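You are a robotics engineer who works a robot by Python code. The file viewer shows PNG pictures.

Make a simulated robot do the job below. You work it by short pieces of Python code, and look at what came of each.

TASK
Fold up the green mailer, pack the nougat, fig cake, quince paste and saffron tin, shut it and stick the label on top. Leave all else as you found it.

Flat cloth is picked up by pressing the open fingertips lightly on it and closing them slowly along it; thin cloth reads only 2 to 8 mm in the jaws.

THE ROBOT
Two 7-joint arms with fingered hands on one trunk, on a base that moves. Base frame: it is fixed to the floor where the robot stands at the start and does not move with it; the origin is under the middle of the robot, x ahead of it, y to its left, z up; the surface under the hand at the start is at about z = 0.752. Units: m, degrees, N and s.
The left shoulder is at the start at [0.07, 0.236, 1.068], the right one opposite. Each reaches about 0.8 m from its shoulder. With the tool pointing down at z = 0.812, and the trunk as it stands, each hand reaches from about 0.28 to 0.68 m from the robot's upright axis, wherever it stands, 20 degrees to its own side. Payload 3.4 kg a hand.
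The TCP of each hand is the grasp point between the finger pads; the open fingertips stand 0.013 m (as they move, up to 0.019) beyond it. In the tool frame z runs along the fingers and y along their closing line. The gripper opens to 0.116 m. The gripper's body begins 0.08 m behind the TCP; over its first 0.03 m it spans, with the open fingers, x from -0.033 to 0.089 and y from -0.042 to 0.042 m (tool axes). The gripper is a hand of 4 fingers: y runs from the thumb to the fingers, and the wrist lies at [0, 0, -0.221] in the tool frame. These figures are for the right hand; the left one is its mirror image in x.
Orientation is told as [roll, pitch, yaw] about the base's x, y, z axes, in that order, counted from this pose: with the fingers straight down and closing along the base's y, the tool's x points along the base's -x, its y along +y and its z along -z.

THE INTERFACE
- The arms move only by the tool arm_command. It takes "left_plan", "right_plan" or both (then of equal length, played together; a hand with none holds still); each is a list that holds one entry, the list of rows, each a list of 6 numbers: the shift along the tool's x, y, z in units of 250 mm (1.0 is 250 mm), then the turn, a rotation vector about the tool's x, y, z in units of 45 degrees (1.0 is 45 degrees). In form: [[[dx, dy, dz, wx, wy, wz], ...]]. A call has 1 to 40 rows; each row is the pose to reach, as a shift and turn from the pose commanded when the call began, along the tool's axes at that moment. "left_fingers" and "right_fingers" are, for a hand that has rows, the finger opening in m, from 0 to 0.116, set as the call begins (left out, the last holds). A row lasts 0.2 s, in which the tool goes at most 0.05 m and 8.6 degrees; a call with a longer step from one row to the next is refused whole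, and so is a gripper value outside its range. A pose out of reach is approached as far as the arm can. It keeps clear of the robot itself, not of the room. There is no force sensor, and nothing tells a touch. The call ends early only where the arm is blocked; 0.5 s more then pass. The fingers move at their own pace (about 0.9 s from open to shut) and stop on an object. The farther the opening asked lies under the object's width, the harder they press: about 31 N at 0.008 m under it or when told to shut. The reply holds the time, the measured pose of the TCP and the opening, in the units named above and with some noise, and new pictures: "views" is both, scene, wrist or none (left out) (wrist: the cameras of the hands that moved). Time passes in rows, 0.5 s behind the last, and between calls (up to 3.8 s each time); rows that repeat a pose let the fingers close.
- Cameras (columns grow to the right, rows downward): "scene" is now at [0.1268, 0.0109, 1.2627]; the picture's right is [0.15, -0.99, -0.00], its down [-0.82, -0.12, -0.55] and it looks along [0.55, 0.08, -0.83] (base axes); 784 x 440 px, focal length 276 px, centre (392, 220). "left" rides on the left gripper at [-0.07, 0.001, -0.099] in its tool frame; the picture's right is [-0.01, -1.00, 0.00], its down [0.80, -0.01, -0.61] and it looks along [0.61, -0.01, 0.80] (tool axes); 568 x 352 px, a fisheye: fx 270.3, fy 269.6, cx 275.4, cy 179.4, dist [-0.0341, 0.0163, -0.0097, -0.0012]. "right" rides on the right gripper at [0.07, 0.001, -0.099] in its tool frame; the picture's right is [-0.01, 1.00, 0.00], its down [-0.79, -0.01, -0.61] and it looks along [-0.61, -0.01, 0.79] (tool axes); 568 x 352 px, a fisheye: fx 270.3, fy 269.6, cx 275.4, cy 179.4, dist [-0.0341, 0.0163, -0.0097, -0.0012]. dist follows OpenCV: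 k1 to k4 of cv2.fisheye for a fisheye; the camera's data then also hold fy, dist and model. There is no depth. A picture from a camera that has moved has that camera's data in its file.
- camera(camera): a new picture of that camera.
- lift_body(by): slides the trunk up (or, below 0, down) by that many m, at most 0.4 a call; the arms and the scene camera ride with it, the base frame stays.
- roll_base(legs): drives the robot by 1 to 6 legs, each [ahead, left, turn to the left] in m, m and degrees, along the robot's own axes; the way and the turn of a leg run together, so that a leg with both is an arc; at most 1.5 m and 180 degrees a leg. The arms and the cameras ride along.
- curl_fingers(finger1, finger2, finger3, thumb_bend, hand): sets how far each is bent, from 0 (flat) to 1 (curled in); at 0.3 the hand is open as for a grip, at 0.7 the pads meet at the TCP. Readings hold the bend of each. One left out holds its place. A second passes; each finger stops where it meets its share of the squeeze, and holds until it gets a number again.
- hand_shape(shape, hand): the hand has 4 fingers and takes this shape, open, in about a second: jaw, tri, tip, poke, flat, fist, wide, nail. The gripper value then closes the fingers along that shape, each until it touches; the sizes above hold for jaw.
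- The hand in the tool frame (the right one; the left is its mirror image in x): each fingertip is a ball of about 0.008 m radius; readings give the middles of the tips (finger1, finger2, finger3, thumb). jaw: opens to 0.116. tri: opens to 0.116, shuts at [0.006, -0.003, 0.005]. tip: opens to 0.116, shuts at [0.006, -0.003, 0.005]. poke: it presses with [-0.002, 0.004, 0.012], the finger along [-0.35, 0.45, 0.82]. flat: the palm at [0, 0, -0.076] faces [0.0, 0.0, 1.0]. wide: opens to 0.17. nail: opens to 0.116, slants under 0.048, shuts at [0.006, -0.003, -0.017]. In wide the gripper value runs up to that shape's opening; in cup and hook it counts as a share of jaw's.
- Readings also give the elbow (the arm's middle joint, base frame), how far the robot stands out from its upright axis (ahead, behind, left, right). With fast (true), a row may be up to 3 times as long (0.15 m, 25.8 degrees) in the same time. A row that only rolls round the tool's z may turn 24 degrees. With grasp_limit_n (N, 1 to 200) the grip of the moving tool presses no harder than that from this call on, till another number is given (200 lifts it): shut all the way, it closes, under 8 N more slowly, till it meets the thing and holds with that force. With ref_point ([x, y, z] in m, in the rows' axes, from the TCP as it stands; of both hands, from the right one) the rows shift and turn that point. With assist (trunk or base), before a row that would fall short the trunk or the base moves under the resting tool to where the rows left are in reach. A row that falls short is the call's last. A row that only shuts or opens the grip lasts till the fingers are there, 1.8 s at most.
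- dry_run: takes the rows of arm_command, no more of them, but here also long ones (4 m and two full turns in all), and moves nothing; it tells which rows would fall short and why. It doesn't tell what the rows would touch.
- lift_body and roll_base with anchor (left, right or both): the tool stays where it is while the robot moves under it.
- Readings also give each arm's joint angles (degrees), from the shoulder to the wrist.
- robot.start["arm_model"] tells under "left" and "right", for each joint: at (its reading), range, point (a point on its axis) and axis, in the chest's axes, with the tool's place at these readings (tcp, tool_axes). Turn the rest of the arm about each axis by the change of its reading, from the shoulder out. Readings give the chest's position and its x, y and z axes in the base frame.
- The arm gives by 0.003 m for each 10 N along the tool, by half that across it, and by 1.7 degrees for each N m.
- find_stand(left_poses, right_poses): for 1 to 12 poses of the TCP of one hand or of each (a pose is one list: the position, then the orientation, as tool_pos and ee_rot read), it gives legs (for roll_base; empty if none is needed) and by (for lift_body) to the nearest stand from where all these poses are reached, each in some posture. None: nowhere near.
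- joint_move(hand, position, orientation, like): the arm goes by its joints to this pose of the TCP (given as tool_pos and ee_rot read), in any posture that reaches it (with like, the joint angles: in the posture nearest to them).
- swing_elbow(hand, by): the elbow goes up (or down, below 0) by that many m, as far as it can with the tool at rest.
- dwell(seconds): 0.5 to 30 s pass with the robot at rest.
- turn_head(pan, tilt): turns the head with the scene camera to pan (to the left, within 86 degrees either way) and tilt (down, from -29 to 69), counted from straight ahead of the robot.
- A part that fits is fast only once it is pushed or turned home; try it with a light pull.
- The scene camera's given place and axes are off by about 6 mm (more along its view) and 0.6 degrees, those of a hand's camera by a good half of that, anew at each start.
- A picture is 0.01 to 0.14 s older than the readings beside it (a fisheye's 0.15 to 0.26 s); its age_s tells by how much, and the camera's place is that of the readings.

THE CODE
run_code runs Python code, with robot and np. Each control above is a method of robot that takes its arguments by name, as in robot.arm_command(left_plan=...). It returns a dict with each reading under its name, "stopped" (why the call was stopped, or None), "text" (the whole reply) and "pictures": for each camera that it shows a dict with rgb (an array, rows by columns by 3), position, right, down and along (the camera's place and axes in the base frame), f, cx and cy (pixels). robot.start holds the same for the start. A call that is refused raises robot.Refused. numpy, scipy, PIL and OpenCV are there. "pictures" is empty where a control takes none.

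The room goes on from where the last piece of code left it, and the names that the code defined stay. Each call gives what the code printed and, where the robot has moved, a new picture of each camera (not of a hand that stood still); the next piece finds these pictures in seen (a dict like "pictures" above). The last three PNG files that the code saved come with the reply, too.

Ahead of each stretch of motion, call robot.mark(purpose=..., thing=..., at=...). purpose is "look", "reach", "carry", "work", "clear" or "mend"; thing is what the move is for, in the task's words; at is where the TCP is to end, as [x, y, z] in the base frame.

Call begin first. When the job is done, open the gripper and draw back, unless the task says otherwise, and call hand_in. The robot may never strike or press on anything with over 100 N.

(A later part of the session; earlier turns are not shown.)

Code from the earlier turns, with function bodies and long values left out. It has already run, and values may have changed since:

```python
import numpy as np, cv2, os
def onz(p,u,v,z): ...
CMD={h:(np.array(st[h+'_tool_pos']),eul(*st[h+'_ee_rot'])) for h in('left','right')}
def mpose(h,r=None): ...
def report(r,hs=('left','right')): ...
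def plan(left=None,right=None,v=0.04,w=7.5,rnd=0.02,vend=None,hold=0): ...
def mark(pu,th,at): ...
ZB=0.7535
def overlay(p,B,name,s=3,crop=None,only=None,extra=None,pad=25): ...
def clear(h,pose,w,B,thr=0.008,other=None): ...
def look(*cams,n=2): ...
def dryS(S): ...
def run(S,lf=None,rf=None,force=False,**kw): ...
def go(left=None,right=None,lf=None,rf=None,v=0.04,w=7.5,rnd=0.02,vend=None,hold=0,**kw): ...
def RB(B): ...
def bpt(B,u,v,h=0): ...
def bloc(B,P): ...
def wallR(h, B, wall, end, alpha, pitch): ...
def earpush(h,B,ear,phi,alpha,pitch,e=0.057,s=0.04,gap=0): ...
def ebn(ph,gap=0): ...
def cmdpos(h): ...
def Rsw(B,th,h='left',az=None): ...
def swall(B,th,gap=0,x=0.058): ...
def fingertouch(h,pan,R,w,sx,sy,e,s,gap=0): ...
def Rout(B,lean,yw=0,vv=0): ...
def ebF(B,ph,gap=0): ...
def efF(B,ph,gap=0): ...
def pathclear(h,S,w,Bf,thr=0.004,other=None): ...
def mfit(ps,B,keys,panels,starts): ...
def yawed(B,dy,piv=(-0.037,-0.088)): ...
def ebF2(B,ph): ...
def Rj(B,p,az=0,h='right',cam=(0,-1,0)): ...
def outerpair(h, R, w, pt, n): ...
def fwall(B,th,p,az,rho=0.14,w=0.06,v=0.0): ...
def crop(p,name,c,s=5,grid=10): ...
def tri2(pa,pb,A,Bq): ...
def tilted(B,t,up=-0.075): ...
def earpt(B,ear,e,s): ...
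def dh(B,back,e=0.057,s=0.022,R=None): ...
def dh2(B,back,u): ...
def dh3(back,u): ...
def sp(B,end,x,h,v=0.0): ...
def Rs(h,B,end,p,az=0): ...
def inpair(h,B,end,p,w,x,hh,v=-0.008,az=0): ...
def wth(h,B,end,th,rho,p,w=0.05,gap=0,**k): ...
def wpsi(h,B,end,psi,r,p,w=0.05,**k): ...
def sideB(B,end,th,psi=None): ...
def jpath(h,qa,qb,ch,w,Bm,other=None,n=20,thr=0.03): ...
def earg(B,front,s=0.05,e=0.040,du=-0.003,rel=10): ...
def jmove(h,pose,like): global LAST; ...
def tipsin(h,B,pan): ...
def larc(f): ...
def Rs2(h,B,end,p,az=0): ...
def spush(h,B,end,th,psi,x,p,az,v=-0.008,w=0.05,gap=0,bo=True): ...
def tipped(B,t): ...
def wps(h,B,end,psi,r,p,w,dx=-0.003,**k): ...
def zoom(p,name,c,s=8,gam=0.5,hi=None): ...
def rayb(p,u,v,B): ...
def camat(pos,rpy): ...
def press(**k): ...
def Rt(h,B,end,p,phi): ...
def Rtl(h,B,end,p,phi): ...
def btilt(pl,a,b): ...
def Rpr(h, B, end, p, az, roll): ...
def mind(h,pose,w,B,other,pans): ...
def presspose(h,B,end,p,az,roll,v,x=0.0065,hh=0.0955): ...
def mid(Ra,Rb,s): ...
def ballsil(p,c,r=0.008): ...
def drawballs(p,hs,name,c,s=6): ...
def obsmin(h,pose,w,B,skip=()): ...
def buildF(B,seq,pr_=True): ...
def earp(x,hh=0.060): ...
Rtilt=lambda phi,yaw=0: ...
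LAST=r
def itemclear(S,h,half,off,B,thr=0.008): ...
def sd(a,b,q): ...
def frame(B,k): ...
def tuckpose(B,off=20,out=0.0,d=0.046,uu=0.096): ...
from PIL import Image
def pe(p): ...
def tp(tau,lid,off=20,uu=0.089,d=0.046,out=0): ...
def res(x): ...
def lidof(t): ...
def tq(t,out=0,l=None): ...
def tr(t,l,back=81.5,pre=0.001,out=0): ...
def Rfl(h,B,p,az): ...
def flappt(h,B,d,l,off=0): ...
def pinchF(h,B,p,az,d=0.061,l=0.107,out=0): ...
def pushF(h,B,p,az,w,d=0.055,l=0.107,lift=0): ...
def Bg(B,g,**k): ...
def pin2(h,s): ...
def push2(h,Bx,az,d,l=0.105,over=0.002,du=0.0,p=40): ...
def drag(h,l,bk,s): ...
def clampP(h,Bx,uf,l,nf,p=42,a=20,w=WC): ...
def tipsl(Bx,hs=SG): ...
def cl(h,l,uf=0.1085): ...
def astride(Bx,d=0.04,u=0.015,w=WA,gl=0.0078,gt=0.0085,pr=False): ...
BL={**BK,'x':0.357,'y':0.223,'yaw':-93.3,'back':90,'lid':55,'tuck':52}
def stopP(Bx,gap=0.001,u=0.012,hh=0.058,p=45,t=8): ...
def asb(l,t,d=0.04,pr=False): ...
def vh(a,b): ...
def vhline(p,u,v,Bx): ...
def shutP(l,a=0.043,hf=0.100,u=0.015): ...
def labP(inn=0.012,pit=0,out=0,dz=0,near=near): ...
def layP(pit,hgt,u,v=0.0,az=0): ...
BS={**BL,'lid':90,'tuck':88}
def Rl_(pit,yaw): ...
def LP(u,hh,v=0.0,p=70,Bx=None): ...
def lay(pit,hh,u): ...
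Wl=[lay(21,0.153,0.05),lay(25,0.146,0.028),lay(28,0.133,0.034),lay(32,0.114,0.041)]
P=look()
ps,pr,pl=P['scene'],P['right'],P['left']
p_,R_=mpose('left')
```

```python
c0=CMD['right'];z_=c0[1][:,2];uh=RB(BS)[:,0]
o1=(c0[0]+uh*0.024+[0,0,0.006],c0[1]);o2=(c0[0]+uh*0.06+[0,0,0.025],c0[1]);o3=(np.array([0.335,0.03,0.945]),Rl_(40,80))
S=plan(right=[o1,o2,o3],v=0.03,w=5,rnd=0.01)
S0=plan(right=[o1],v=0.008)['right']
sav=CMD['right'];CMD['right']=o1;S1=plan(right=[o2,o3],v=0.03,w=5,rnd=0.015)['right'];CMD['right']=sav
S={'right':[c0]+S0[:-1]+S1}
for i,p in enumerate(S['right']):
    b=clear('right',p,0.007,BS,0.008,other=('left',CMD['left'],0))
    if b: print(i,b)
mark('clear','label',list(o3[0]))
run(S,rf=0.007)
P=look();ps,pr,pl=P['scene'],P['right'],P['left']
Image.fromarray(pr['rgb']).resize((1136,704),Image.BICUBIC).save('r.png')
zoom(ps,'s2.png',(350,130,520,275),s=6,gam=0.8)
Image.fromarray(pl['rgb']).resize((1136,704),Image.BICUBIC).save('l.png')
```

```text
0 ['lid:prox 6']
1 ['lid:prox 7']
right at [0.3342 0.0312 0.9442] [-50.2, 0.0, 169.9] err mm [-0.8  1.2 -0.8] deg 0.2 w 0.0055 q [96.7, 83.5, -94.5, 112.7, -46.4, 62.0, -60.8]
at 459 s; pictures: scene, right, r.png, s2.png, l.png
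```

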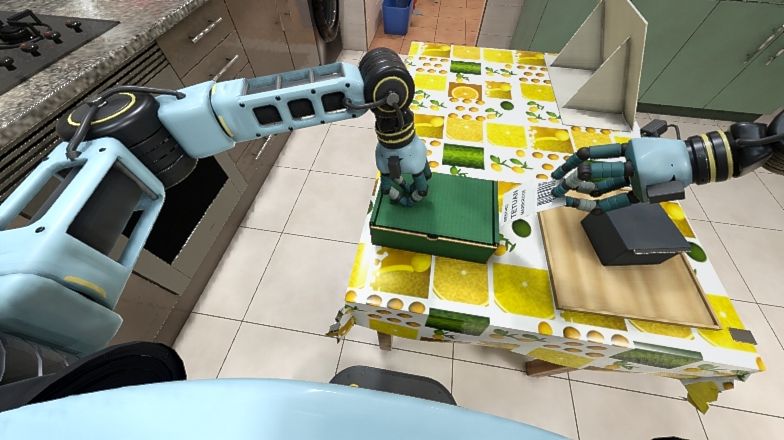

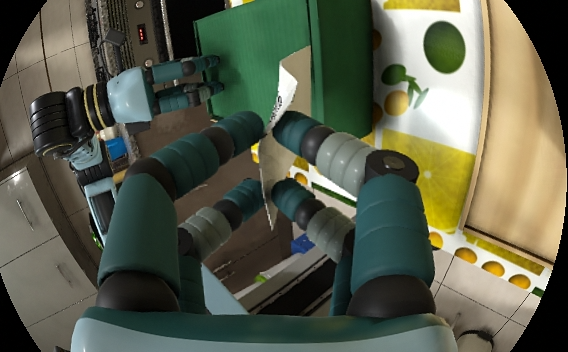

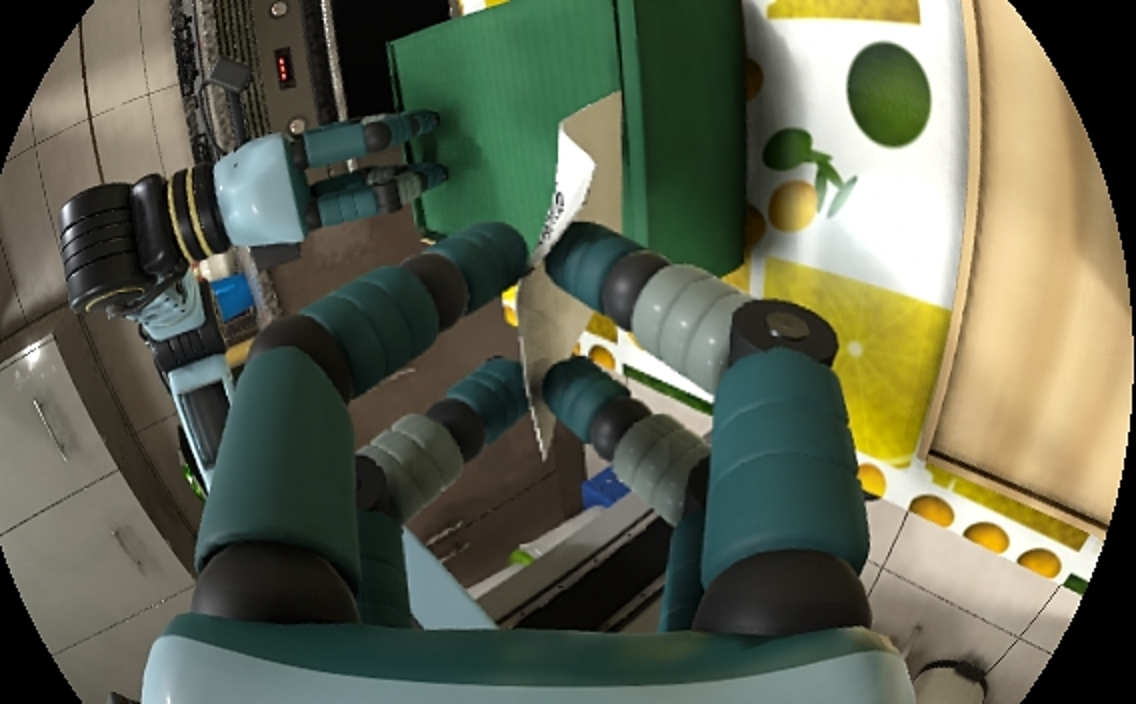

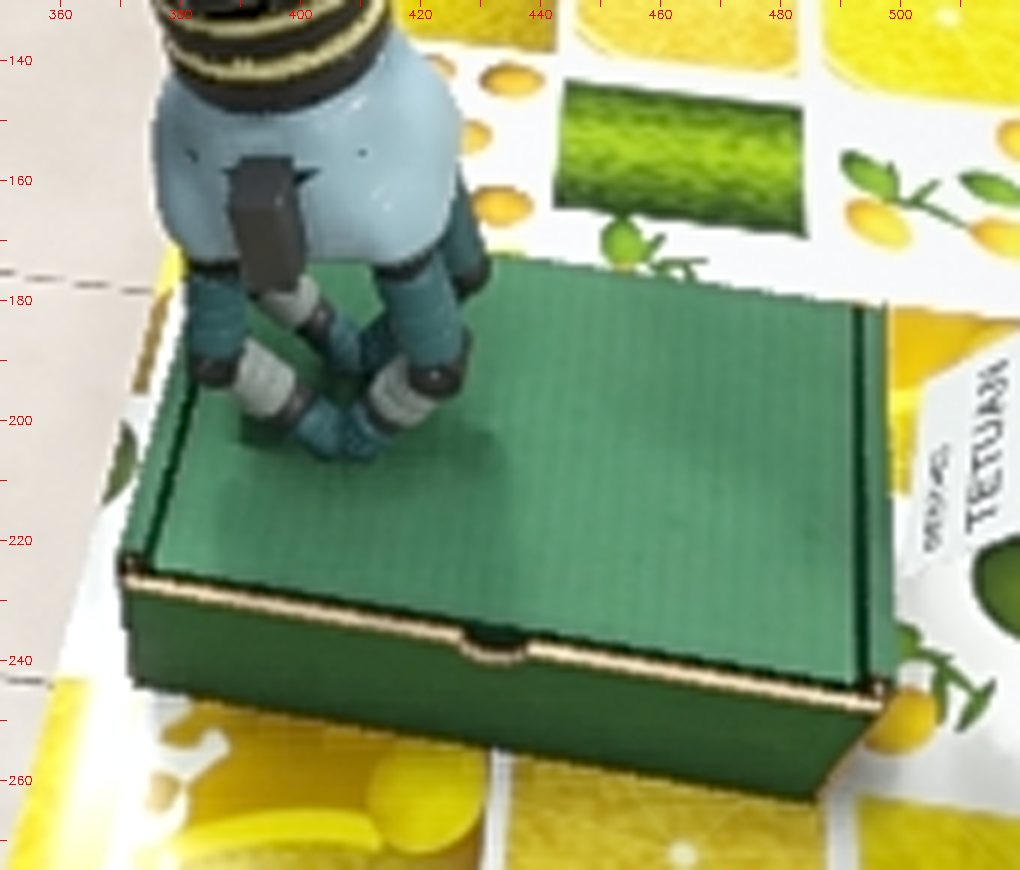

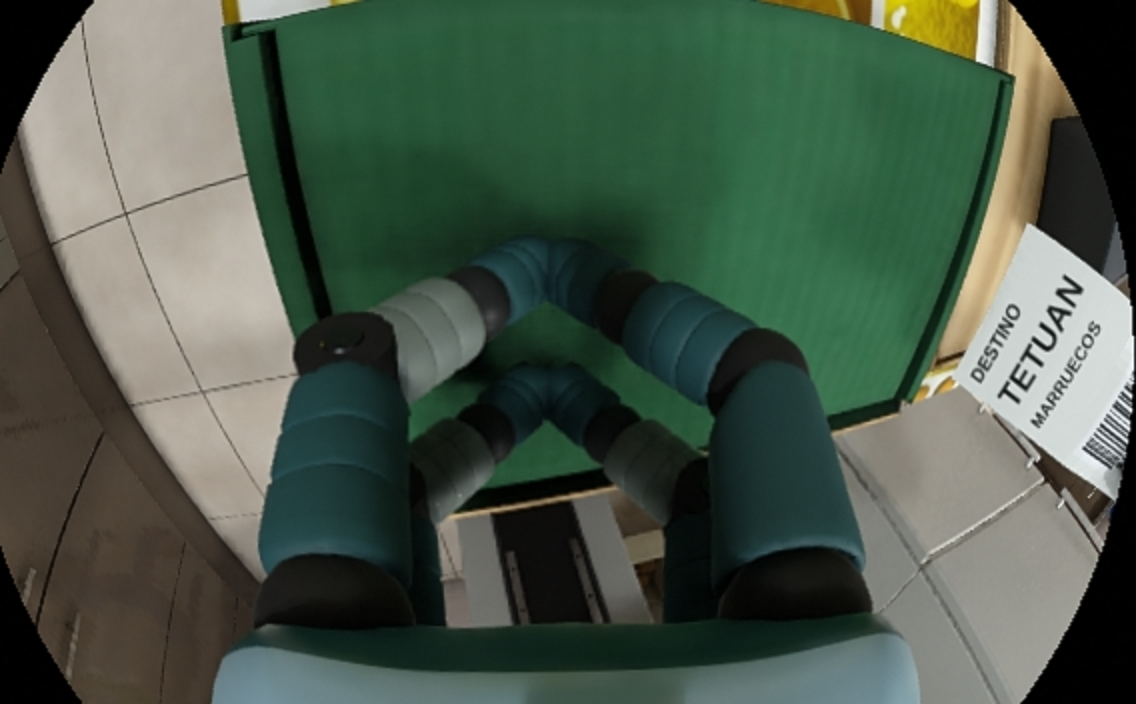

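```python
P=look(n=4);ps,pr,pl=P['scene'],P['right'],P['left']
zoom(pr,'r.png',(235,35,325,240),s=6,gam=0.7)
zoom(ps,'s2.png',(490,135,620,235),s=8,gam=1.6,hi=1.0)
zoom(pl,'l.png',(460,100,568,270),s=6,gam=1.0)
print(LAST['right_fingertips'],LAST['right_bend'],LAST['right_gripper_width'])
report(LAST)
```

```text
[[0.0194, 0.0098, 0.0048], [-0.0189, 0.0091, 0.0039], [-0.0195, -0.0087, 0.0044], [0.0182, -0.0088, 0.004]] [0.69, 0.7, 0.7, 0.68] 0.0055
left at [0.3587 0.2662 0.8507] [-12.0, -0.2, -3.4] err mm [-0.8  0.2  1.8] deg 0.2 w 0.0 q [84.0, 27.1, -83.7, 95.3, -89.9, 83.1, -26.3]
right at [0.3342 0.0312 0.9442] [-50.2, 0.0, 169.9] err mm [-0.8  1.2 -0.8] deg 0.2 w 0.0055 q [96.7, 83.5, -94.5, 112.7, -46.4, 62.0, -60.8]
at 459 s; pictures: r.png, s2.png, l.png
```

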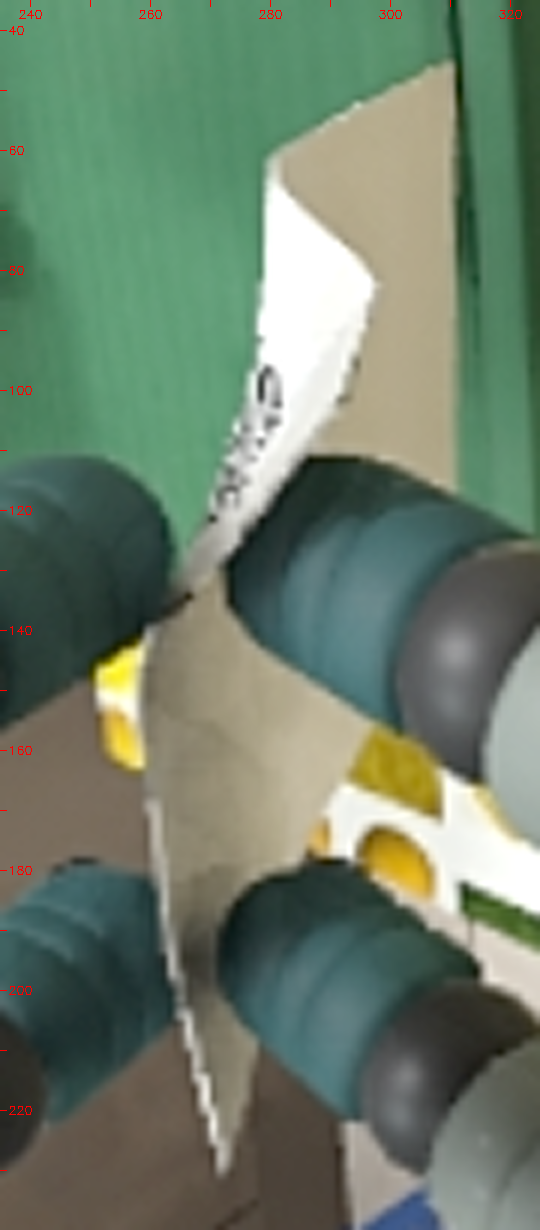

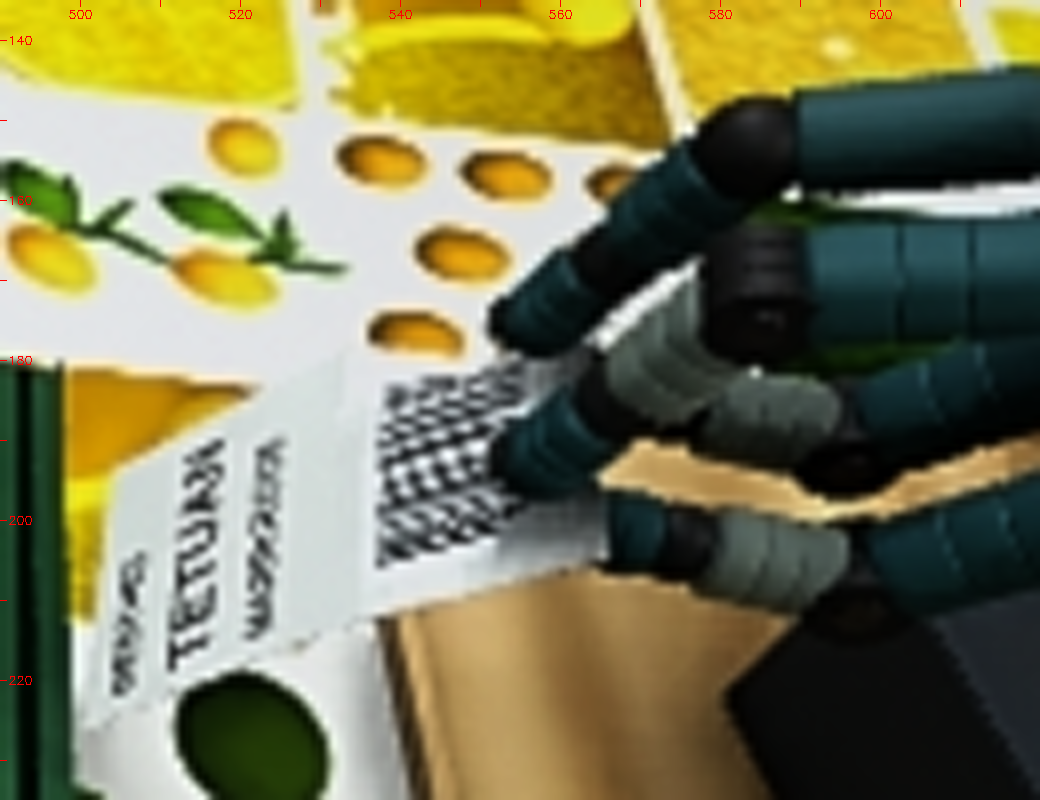

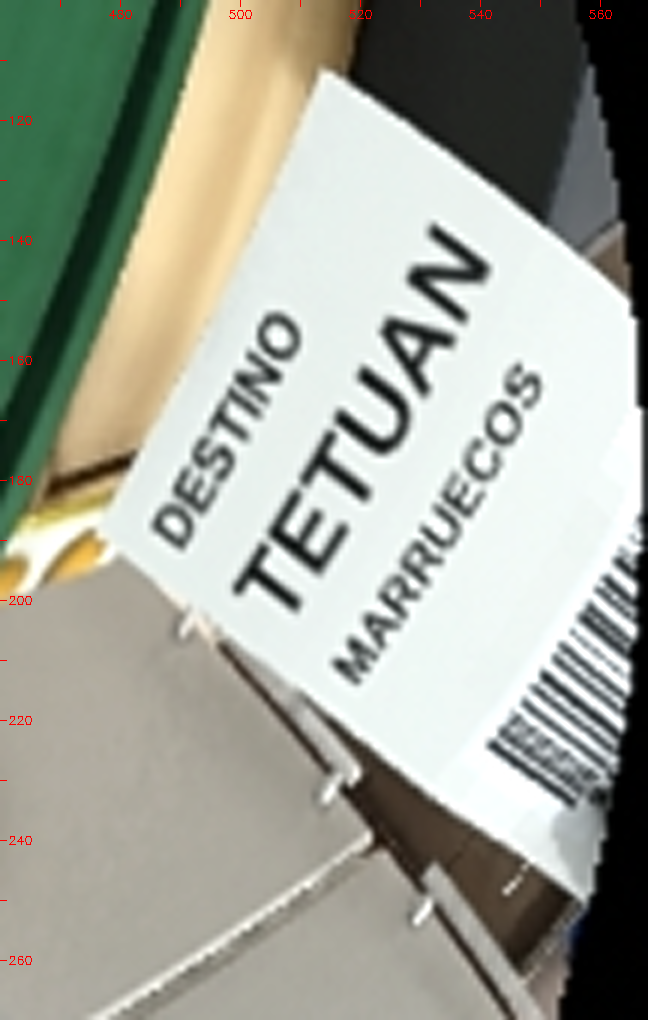

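```python
B2_=mfit([ps,pl,pr],{**BS,'y':BS['y']-0.011},['x','y','yaw'],['front','lid'],[{},{'yaw':BS['yaw']+1}])
overlay(ps,B2_,'s.png',s=5,only=['front','lid','oF','oN'])
overlay(pl,B2_,'l.png',s=2,crop=(0,0,568,352),only=['front','lid','oF','oN'])
p_,R_=mpose('left');print([np.round(bloc(B2_,p_+R_@np.array(t)),4).tolist() for t in LAST['left_fingertips']])
```

```text
493.6 {'x': 0.3614, 'y': 0.2125, 'yaw': -92.4}
[[-0.0577, 0.0142, 0.0916], [-0.0596, -0.0232, 0.0917], [-0.0505, -0.0242, 0.094], [-0.0505, 0.014, 0.0943]]
at 459 s; pictures: s.png, l.png
```

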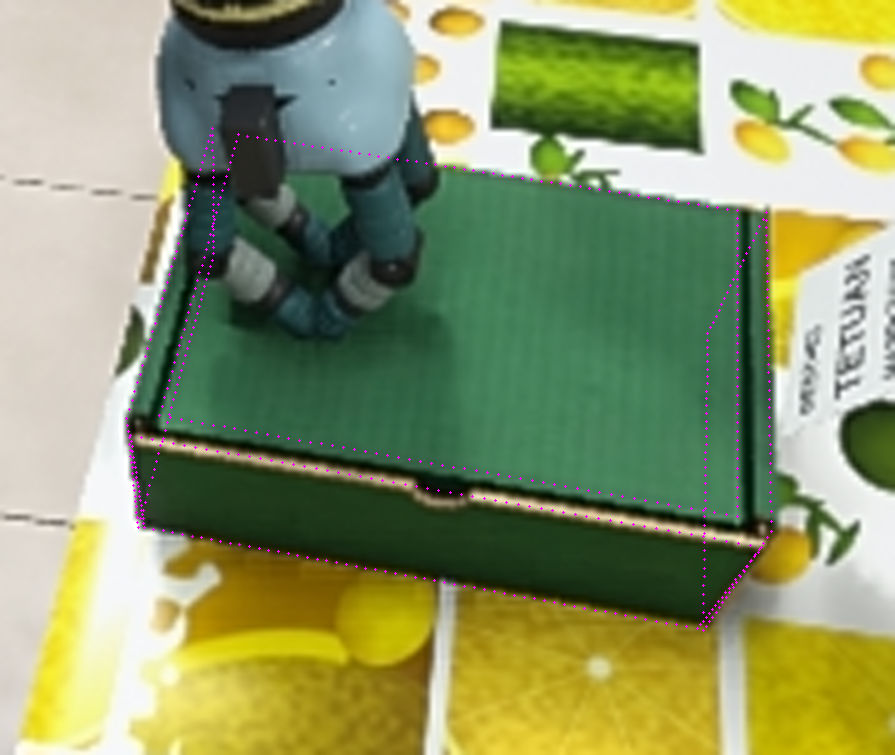

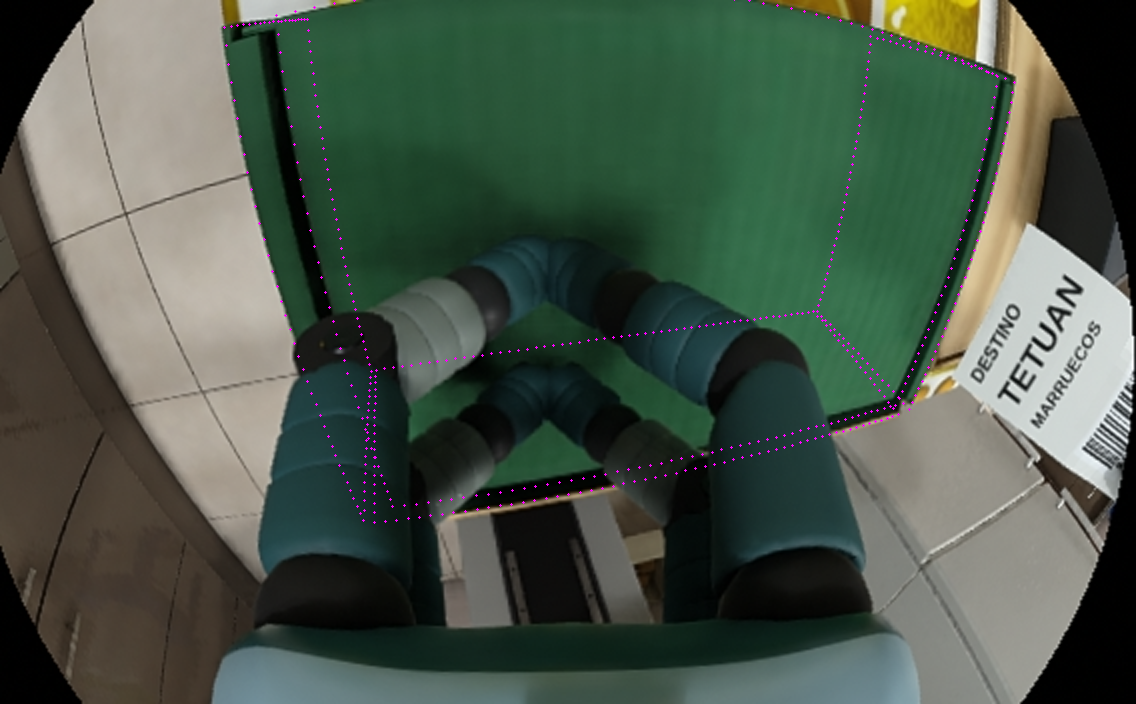

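```python
BS={**B2_,'x':0.3605};BL={**BL,'x':BS['x'],'y':BS['y'],'yaw':BS['yaw']}
hov=lay(25,0.162,0.045)
S=plan(left=[LP(-0.058,0.115,p=78),LP(-0.075,0.135,p=75)],right=[(0.5*(CMD['right'][0]+hov[0])+[0,0,0.008],mid(CMD['right'][1],hov[1],0.7)),hov],v=0.025,w=5,rnd=0.01)
S={h:[CMD[h]]*2+S[h] for h in S}
for i in range(len(S['left'])):
    b=clear('right',S['right'][i],0.002,BS,0.02,other=('left',S['left'][i],0))
    if b: print(i,b)
mark('mend','label',list(lay(45,0.112,0.038)[0]))
run(S,rf=0.0)
P=look();ps,pr,pl=P['scene'],P['right'],P['left']
Image.fromarray(pr['rgb']).resize((1136,704),Image.BICUBIC).save('r.png')
zoom(ps,'s2.png',(350,130,520,275),s=6,gam=0.8)
overlay(pl,BS,'l2.png',s=2,crop=(0,0,568,352),only=['lid'],extra=np.array([bpt(BS,u,v,0.085) for u in(-0.058,0.058) for v in(-0.039,0.039)]))
print(LAST['right_fingertips'])
```

```text
left at [0.3616 0.2885 0.8935] [-15.0, -0.1, -2.4] err mm [-2.  -0.2  0.2] deg 0.1 w 0.0 q [88.1, 32.6, -80.8, 97.8, -83.8, 84.8, -27.7]
right at [0.3602 0.1637 0.9179] [-65.3, 0.1, 177.7] err mm [0.2 0.8 0.3] deg 0.3 w 0.0011 q [90.5, 63.3, -100.8, 106.6, -28.2, 44.0, -78.7]
[[0.0193, 0.0067, 0.0026], [-0.0197, 0.0047, 0.0037], [-0.0194, -0.0045, 0.0033], [0.0179, -0.0025, 0.0013]]
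at 462 s; pictures: scene, right, left, r.png, s2.png, l2.png
```

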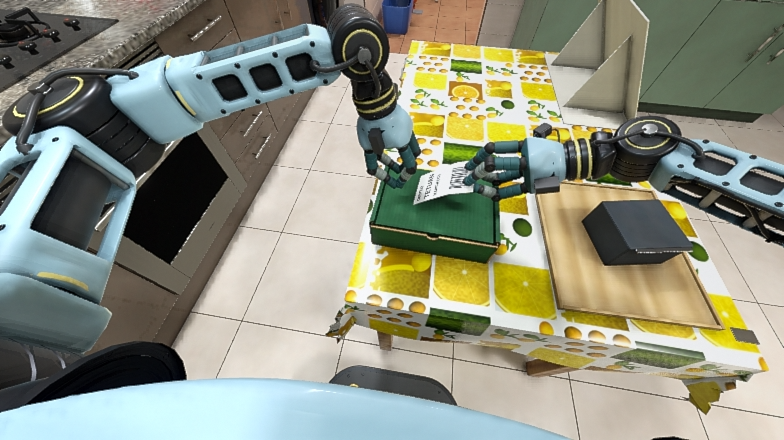

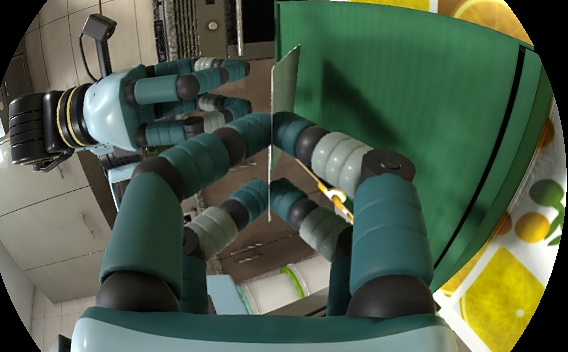

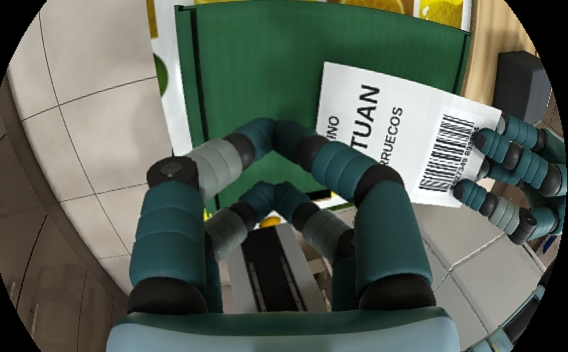

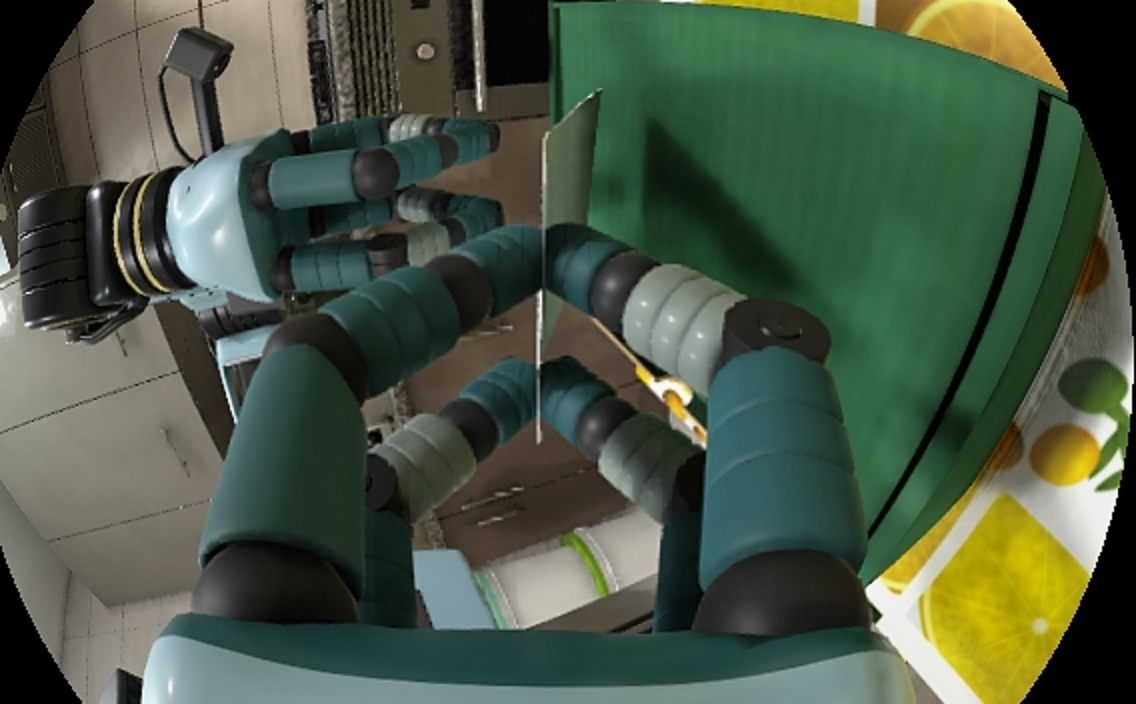

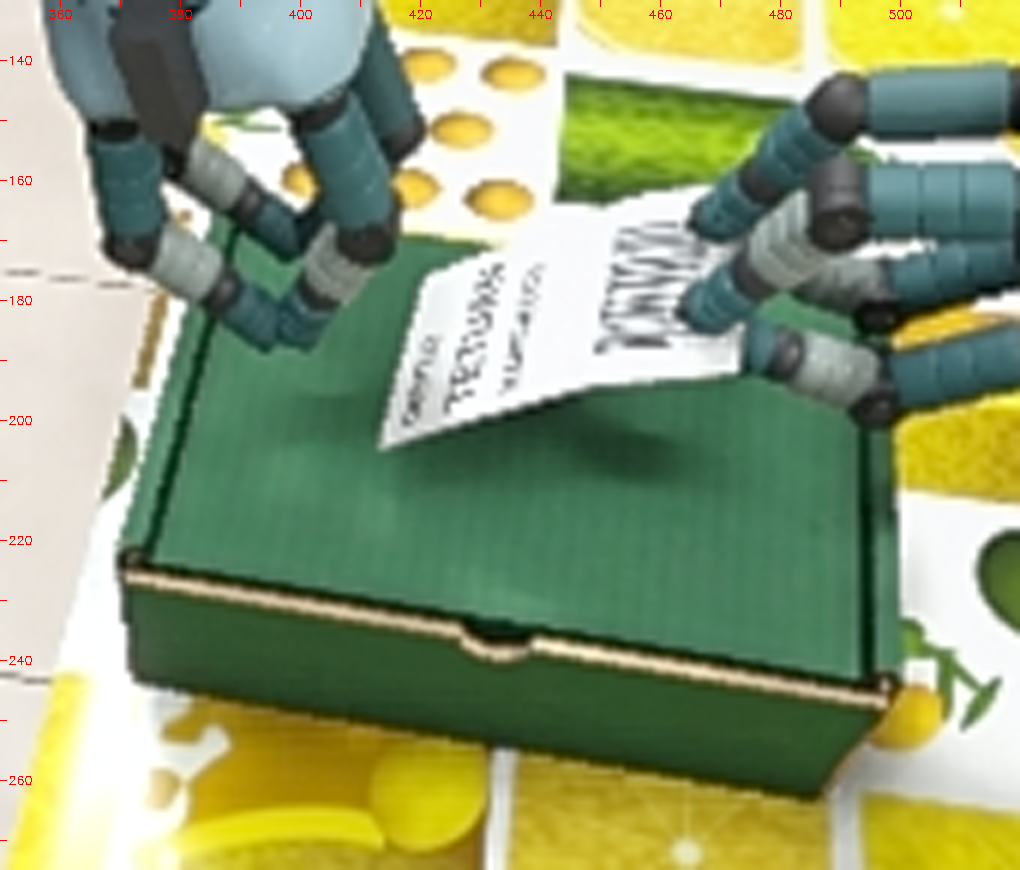

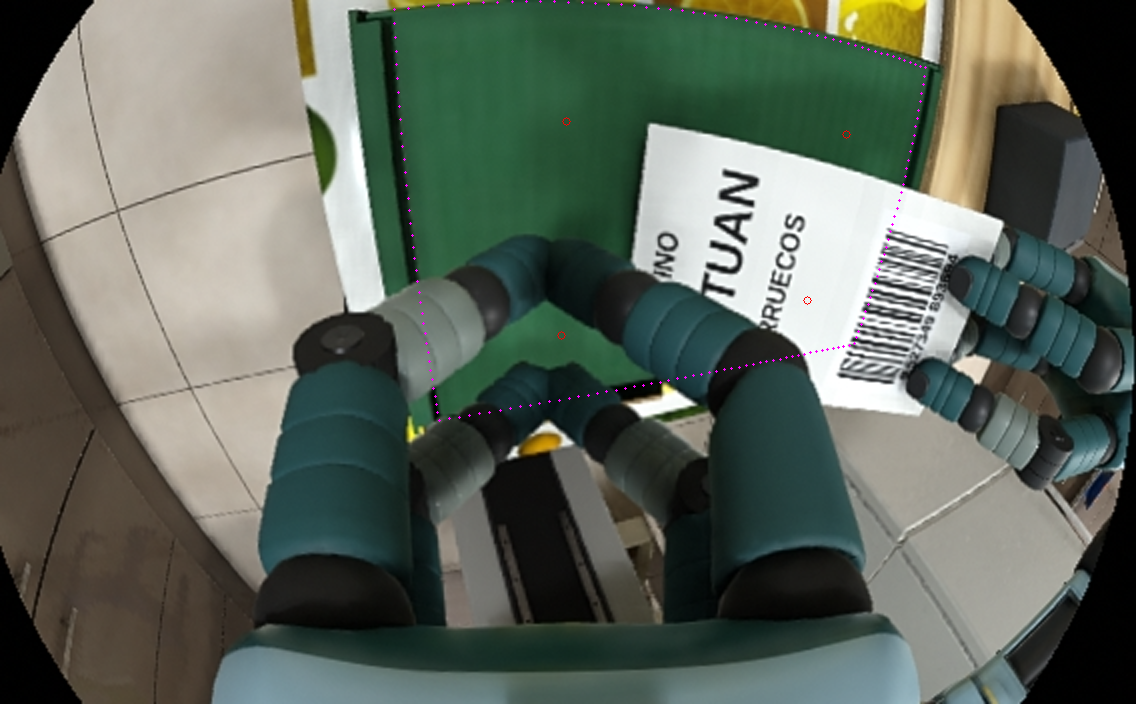

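```python
Qa=tri2(ps,pl,[(420.3,175.7),(470.3,160.8),(473.6,191.8)],[(324.5,62),(501,109.8),(460,206.8)])
a=bloc(BS,Qa[0]);print(np.round([bloc(BS,x) for x in Qa],4))
print('front far corner',np.round(bloc(BS,onz(ps,413,204.7,Qa[0][2])),4))
p_,R_=mpose('right');print('tips',np.round(bloc(BS,p_+0.004*R_[:,2]),4))
```

```text
[0.4036 0.251  0.8558] [0.0012 0.0012]
[0.3974 0.1662 0.9195] [0.0035 0.0035]
[0.3226 0.1629 0.9191] [0.0001 0.0001]
[[-0.0402  0.0414  0.1023]
 [ 0.0447  0.0388  0.166 ]
 [ 0.0511 -0.0359  0.1656]]
front far corner [-0.0443 -0.0341  0.1023]
tips [0.0451 0.0017 0.1627]
at 462 s; pictures: none, as the robot has not moved
```

```python
def lay(pit,hh,u): return layP(pit,hh-0.084,u,v=0.0)
Wl=[lay(25,0.147,0.03),lay(34,0.13,0.036),lay(45,0.1125,0.043)]
print(clear('right',Wl[-1],0.03,BS,0.02,other=('left',LP(-0.038,0.09,p=78),0)))
Sr=plan(right=Wl,v=0.012,w=4,rnd=0.005,vend=(0.02,0.007))['right']
Sl=plan(left=[LP(-0.045,0.110,p=78),LP(-0.037,0.089,p=78)],v=0.014,w=4,rnd=0.006,vend=(0.008,0.003),hold=1)['left']
k=len(Sr)-2
S={'right':Sr+[Sr[-1]]*(k+len(Sl)-len(Sr)),'left':[CMD['left']]*k+Sl}
mark('carry','label',list(Wl[-1][0]))
run(S)
P=look();ps,pr,pl=P['scene'],P['right'],P['left']
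Image.fromarray(pr['rgb']).resize((1136,704),Image.BICUBIC).save('r.png')
zoom(ps,'s2.png',(350,130,520,275),s=6,gam=0.8)
overlay(pl,BS,'l2.png',s=2,crop=(0,0,568,352),only=['lid'],extra=np.array([bpt(BS,u,v,0.085) for u in(-0.058,0.058) for v in(-0.039,0.039)]))
```

```text
['lid:tip 3', 'dF:prox 14', 'oF:prox 17', 'rF:prox 13', 'iF:prox 13']
right at [0.3597 0.1671 0.87  ] [-45.0, 0.1, 177.7] err mm [1.1 1.1 0.5] deg 0.1 w 0.0012 q [102.5, 55.2, -112.5, 107.6, -49.6, 44.0, -56.6]
left at [0.3619 0.2515 0.8499] [-12.0, 0.0, -2.4] err mm [-0.2  1.   2.5] deg 0.0 w 0.0 q [85.7, 24.3, -85.1, 93.1, -89.0, 82.3, -24.5]
at 466 s; pictures: scene, right, left, r.png, s2.png, l2.png
```

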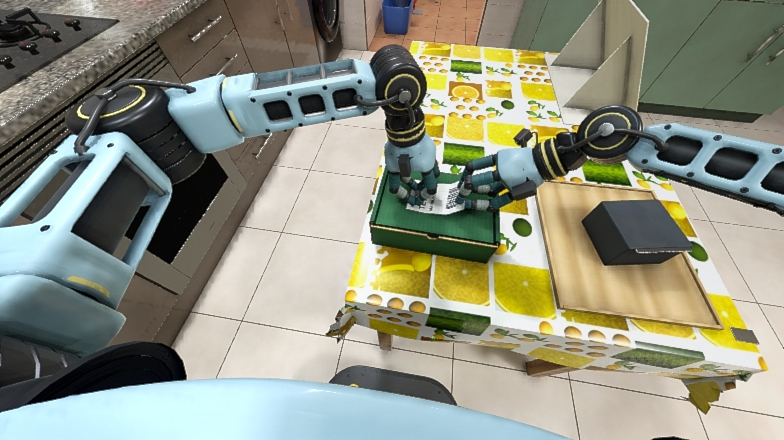

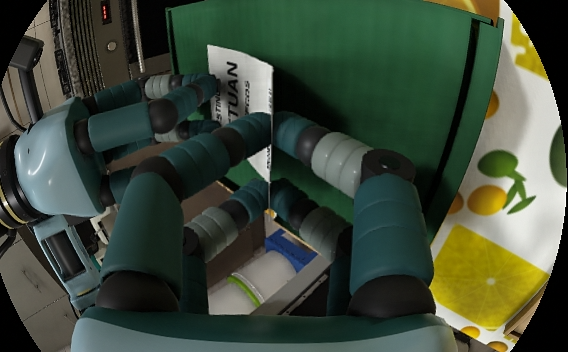

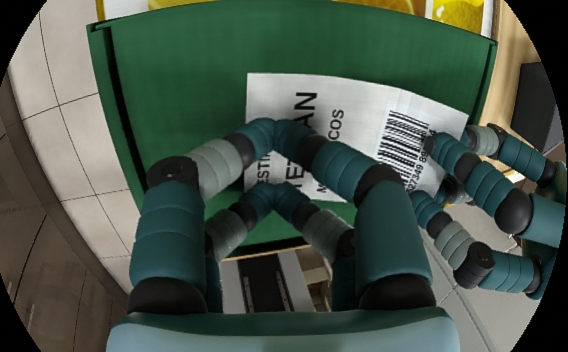

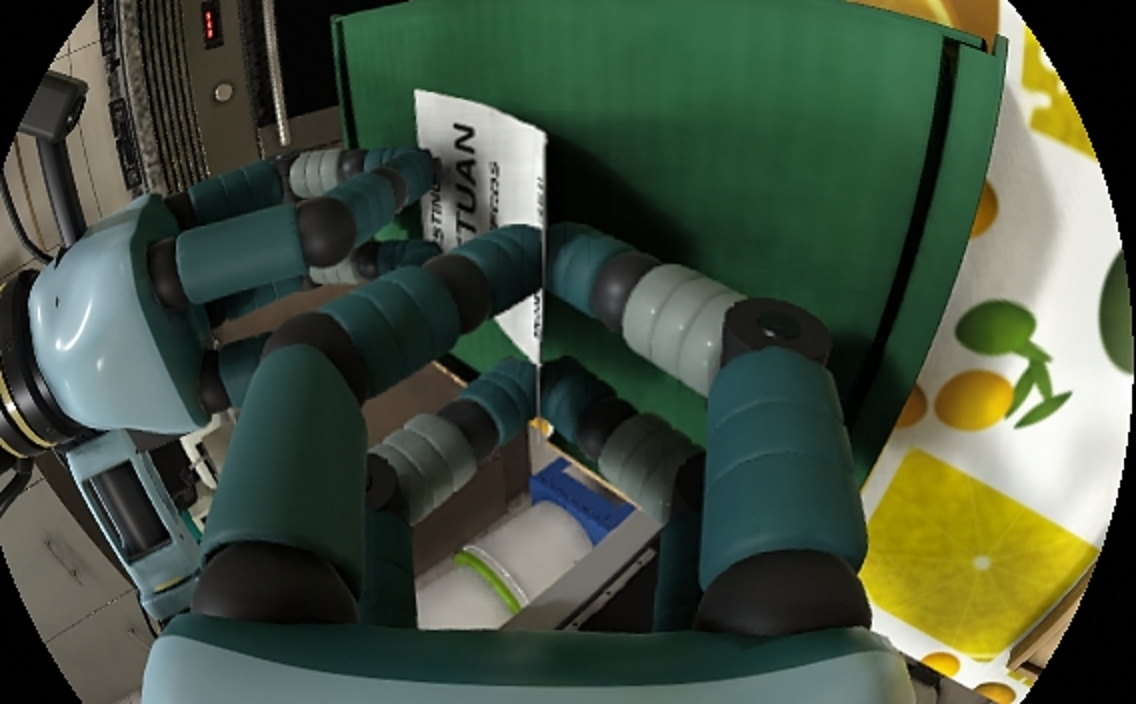

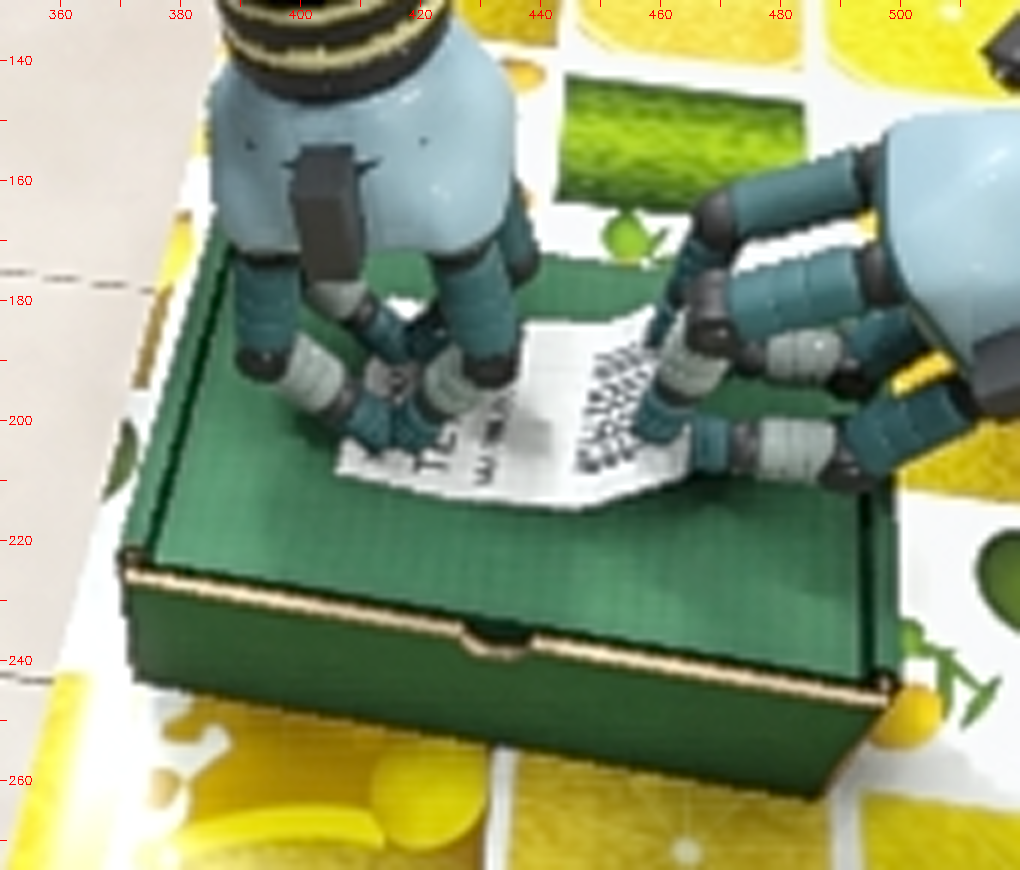

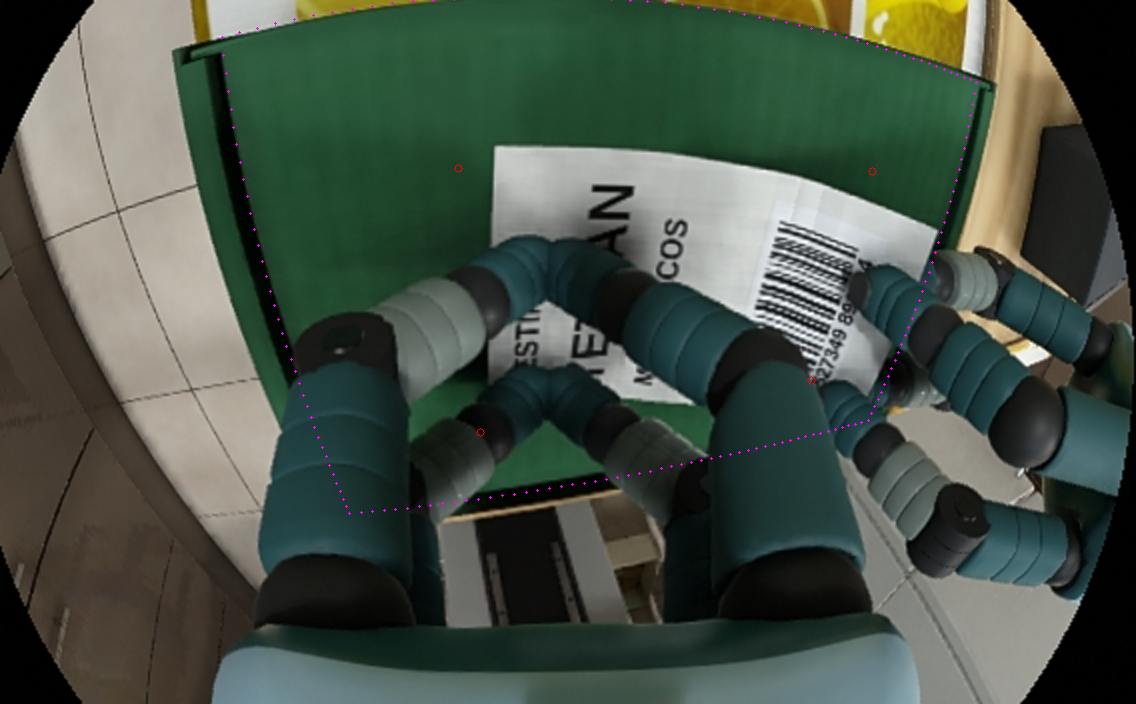

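```python
c0=CMD['right'];uh=RB(BS)[:,0]
a0=(c0[0]+[0,0,0.002],c0[1]);o1=(c0[0]+uh*0.012+[0,0,0.003],c0[1])
mark('clear','label',list(o1[0]))
sav=CMD['right'];CMD['right']=a0;S0=plan(right=[o1],v=0.005)['right'];CMD['right']=sav
run({'right':[a0,a0,a0,a0]+S0},rf=0.03)
P=look();ps,pr,pl=P['scene'],P['right'],P['left']
Image.fromarray(pr['rgb']).resize((1136,704),Image.BICUBIC).save('r.png')
zoom(ps,'s2.png',(350,130,520,275),s=6,gam=0.8)
Image.fromarray(pl['rgb']).resize((1136,704),Image.BICUBIC).save('l.png')
print(LAST['right_fingertips'])
```

```text
right at [0.3589 0.1539 0.8737] [-45.0, 0.1, 177.7] err mm [ 0.8 -0.1  1.2] deg 0.1 w 0.0306 q [102.6, 57.3, -112.0, 107.8, -49.3, 45.7, -57.9]
[[0.0187, 0.0232, 0.0053], [-0.0195, 0.0239, 0.0049], [-0.0187, -0.0226, 0.005], [0.018, -0.0214, 0.0036]]
at 468 s; pictures: scene, right, r.png, s2.png, l.png
```

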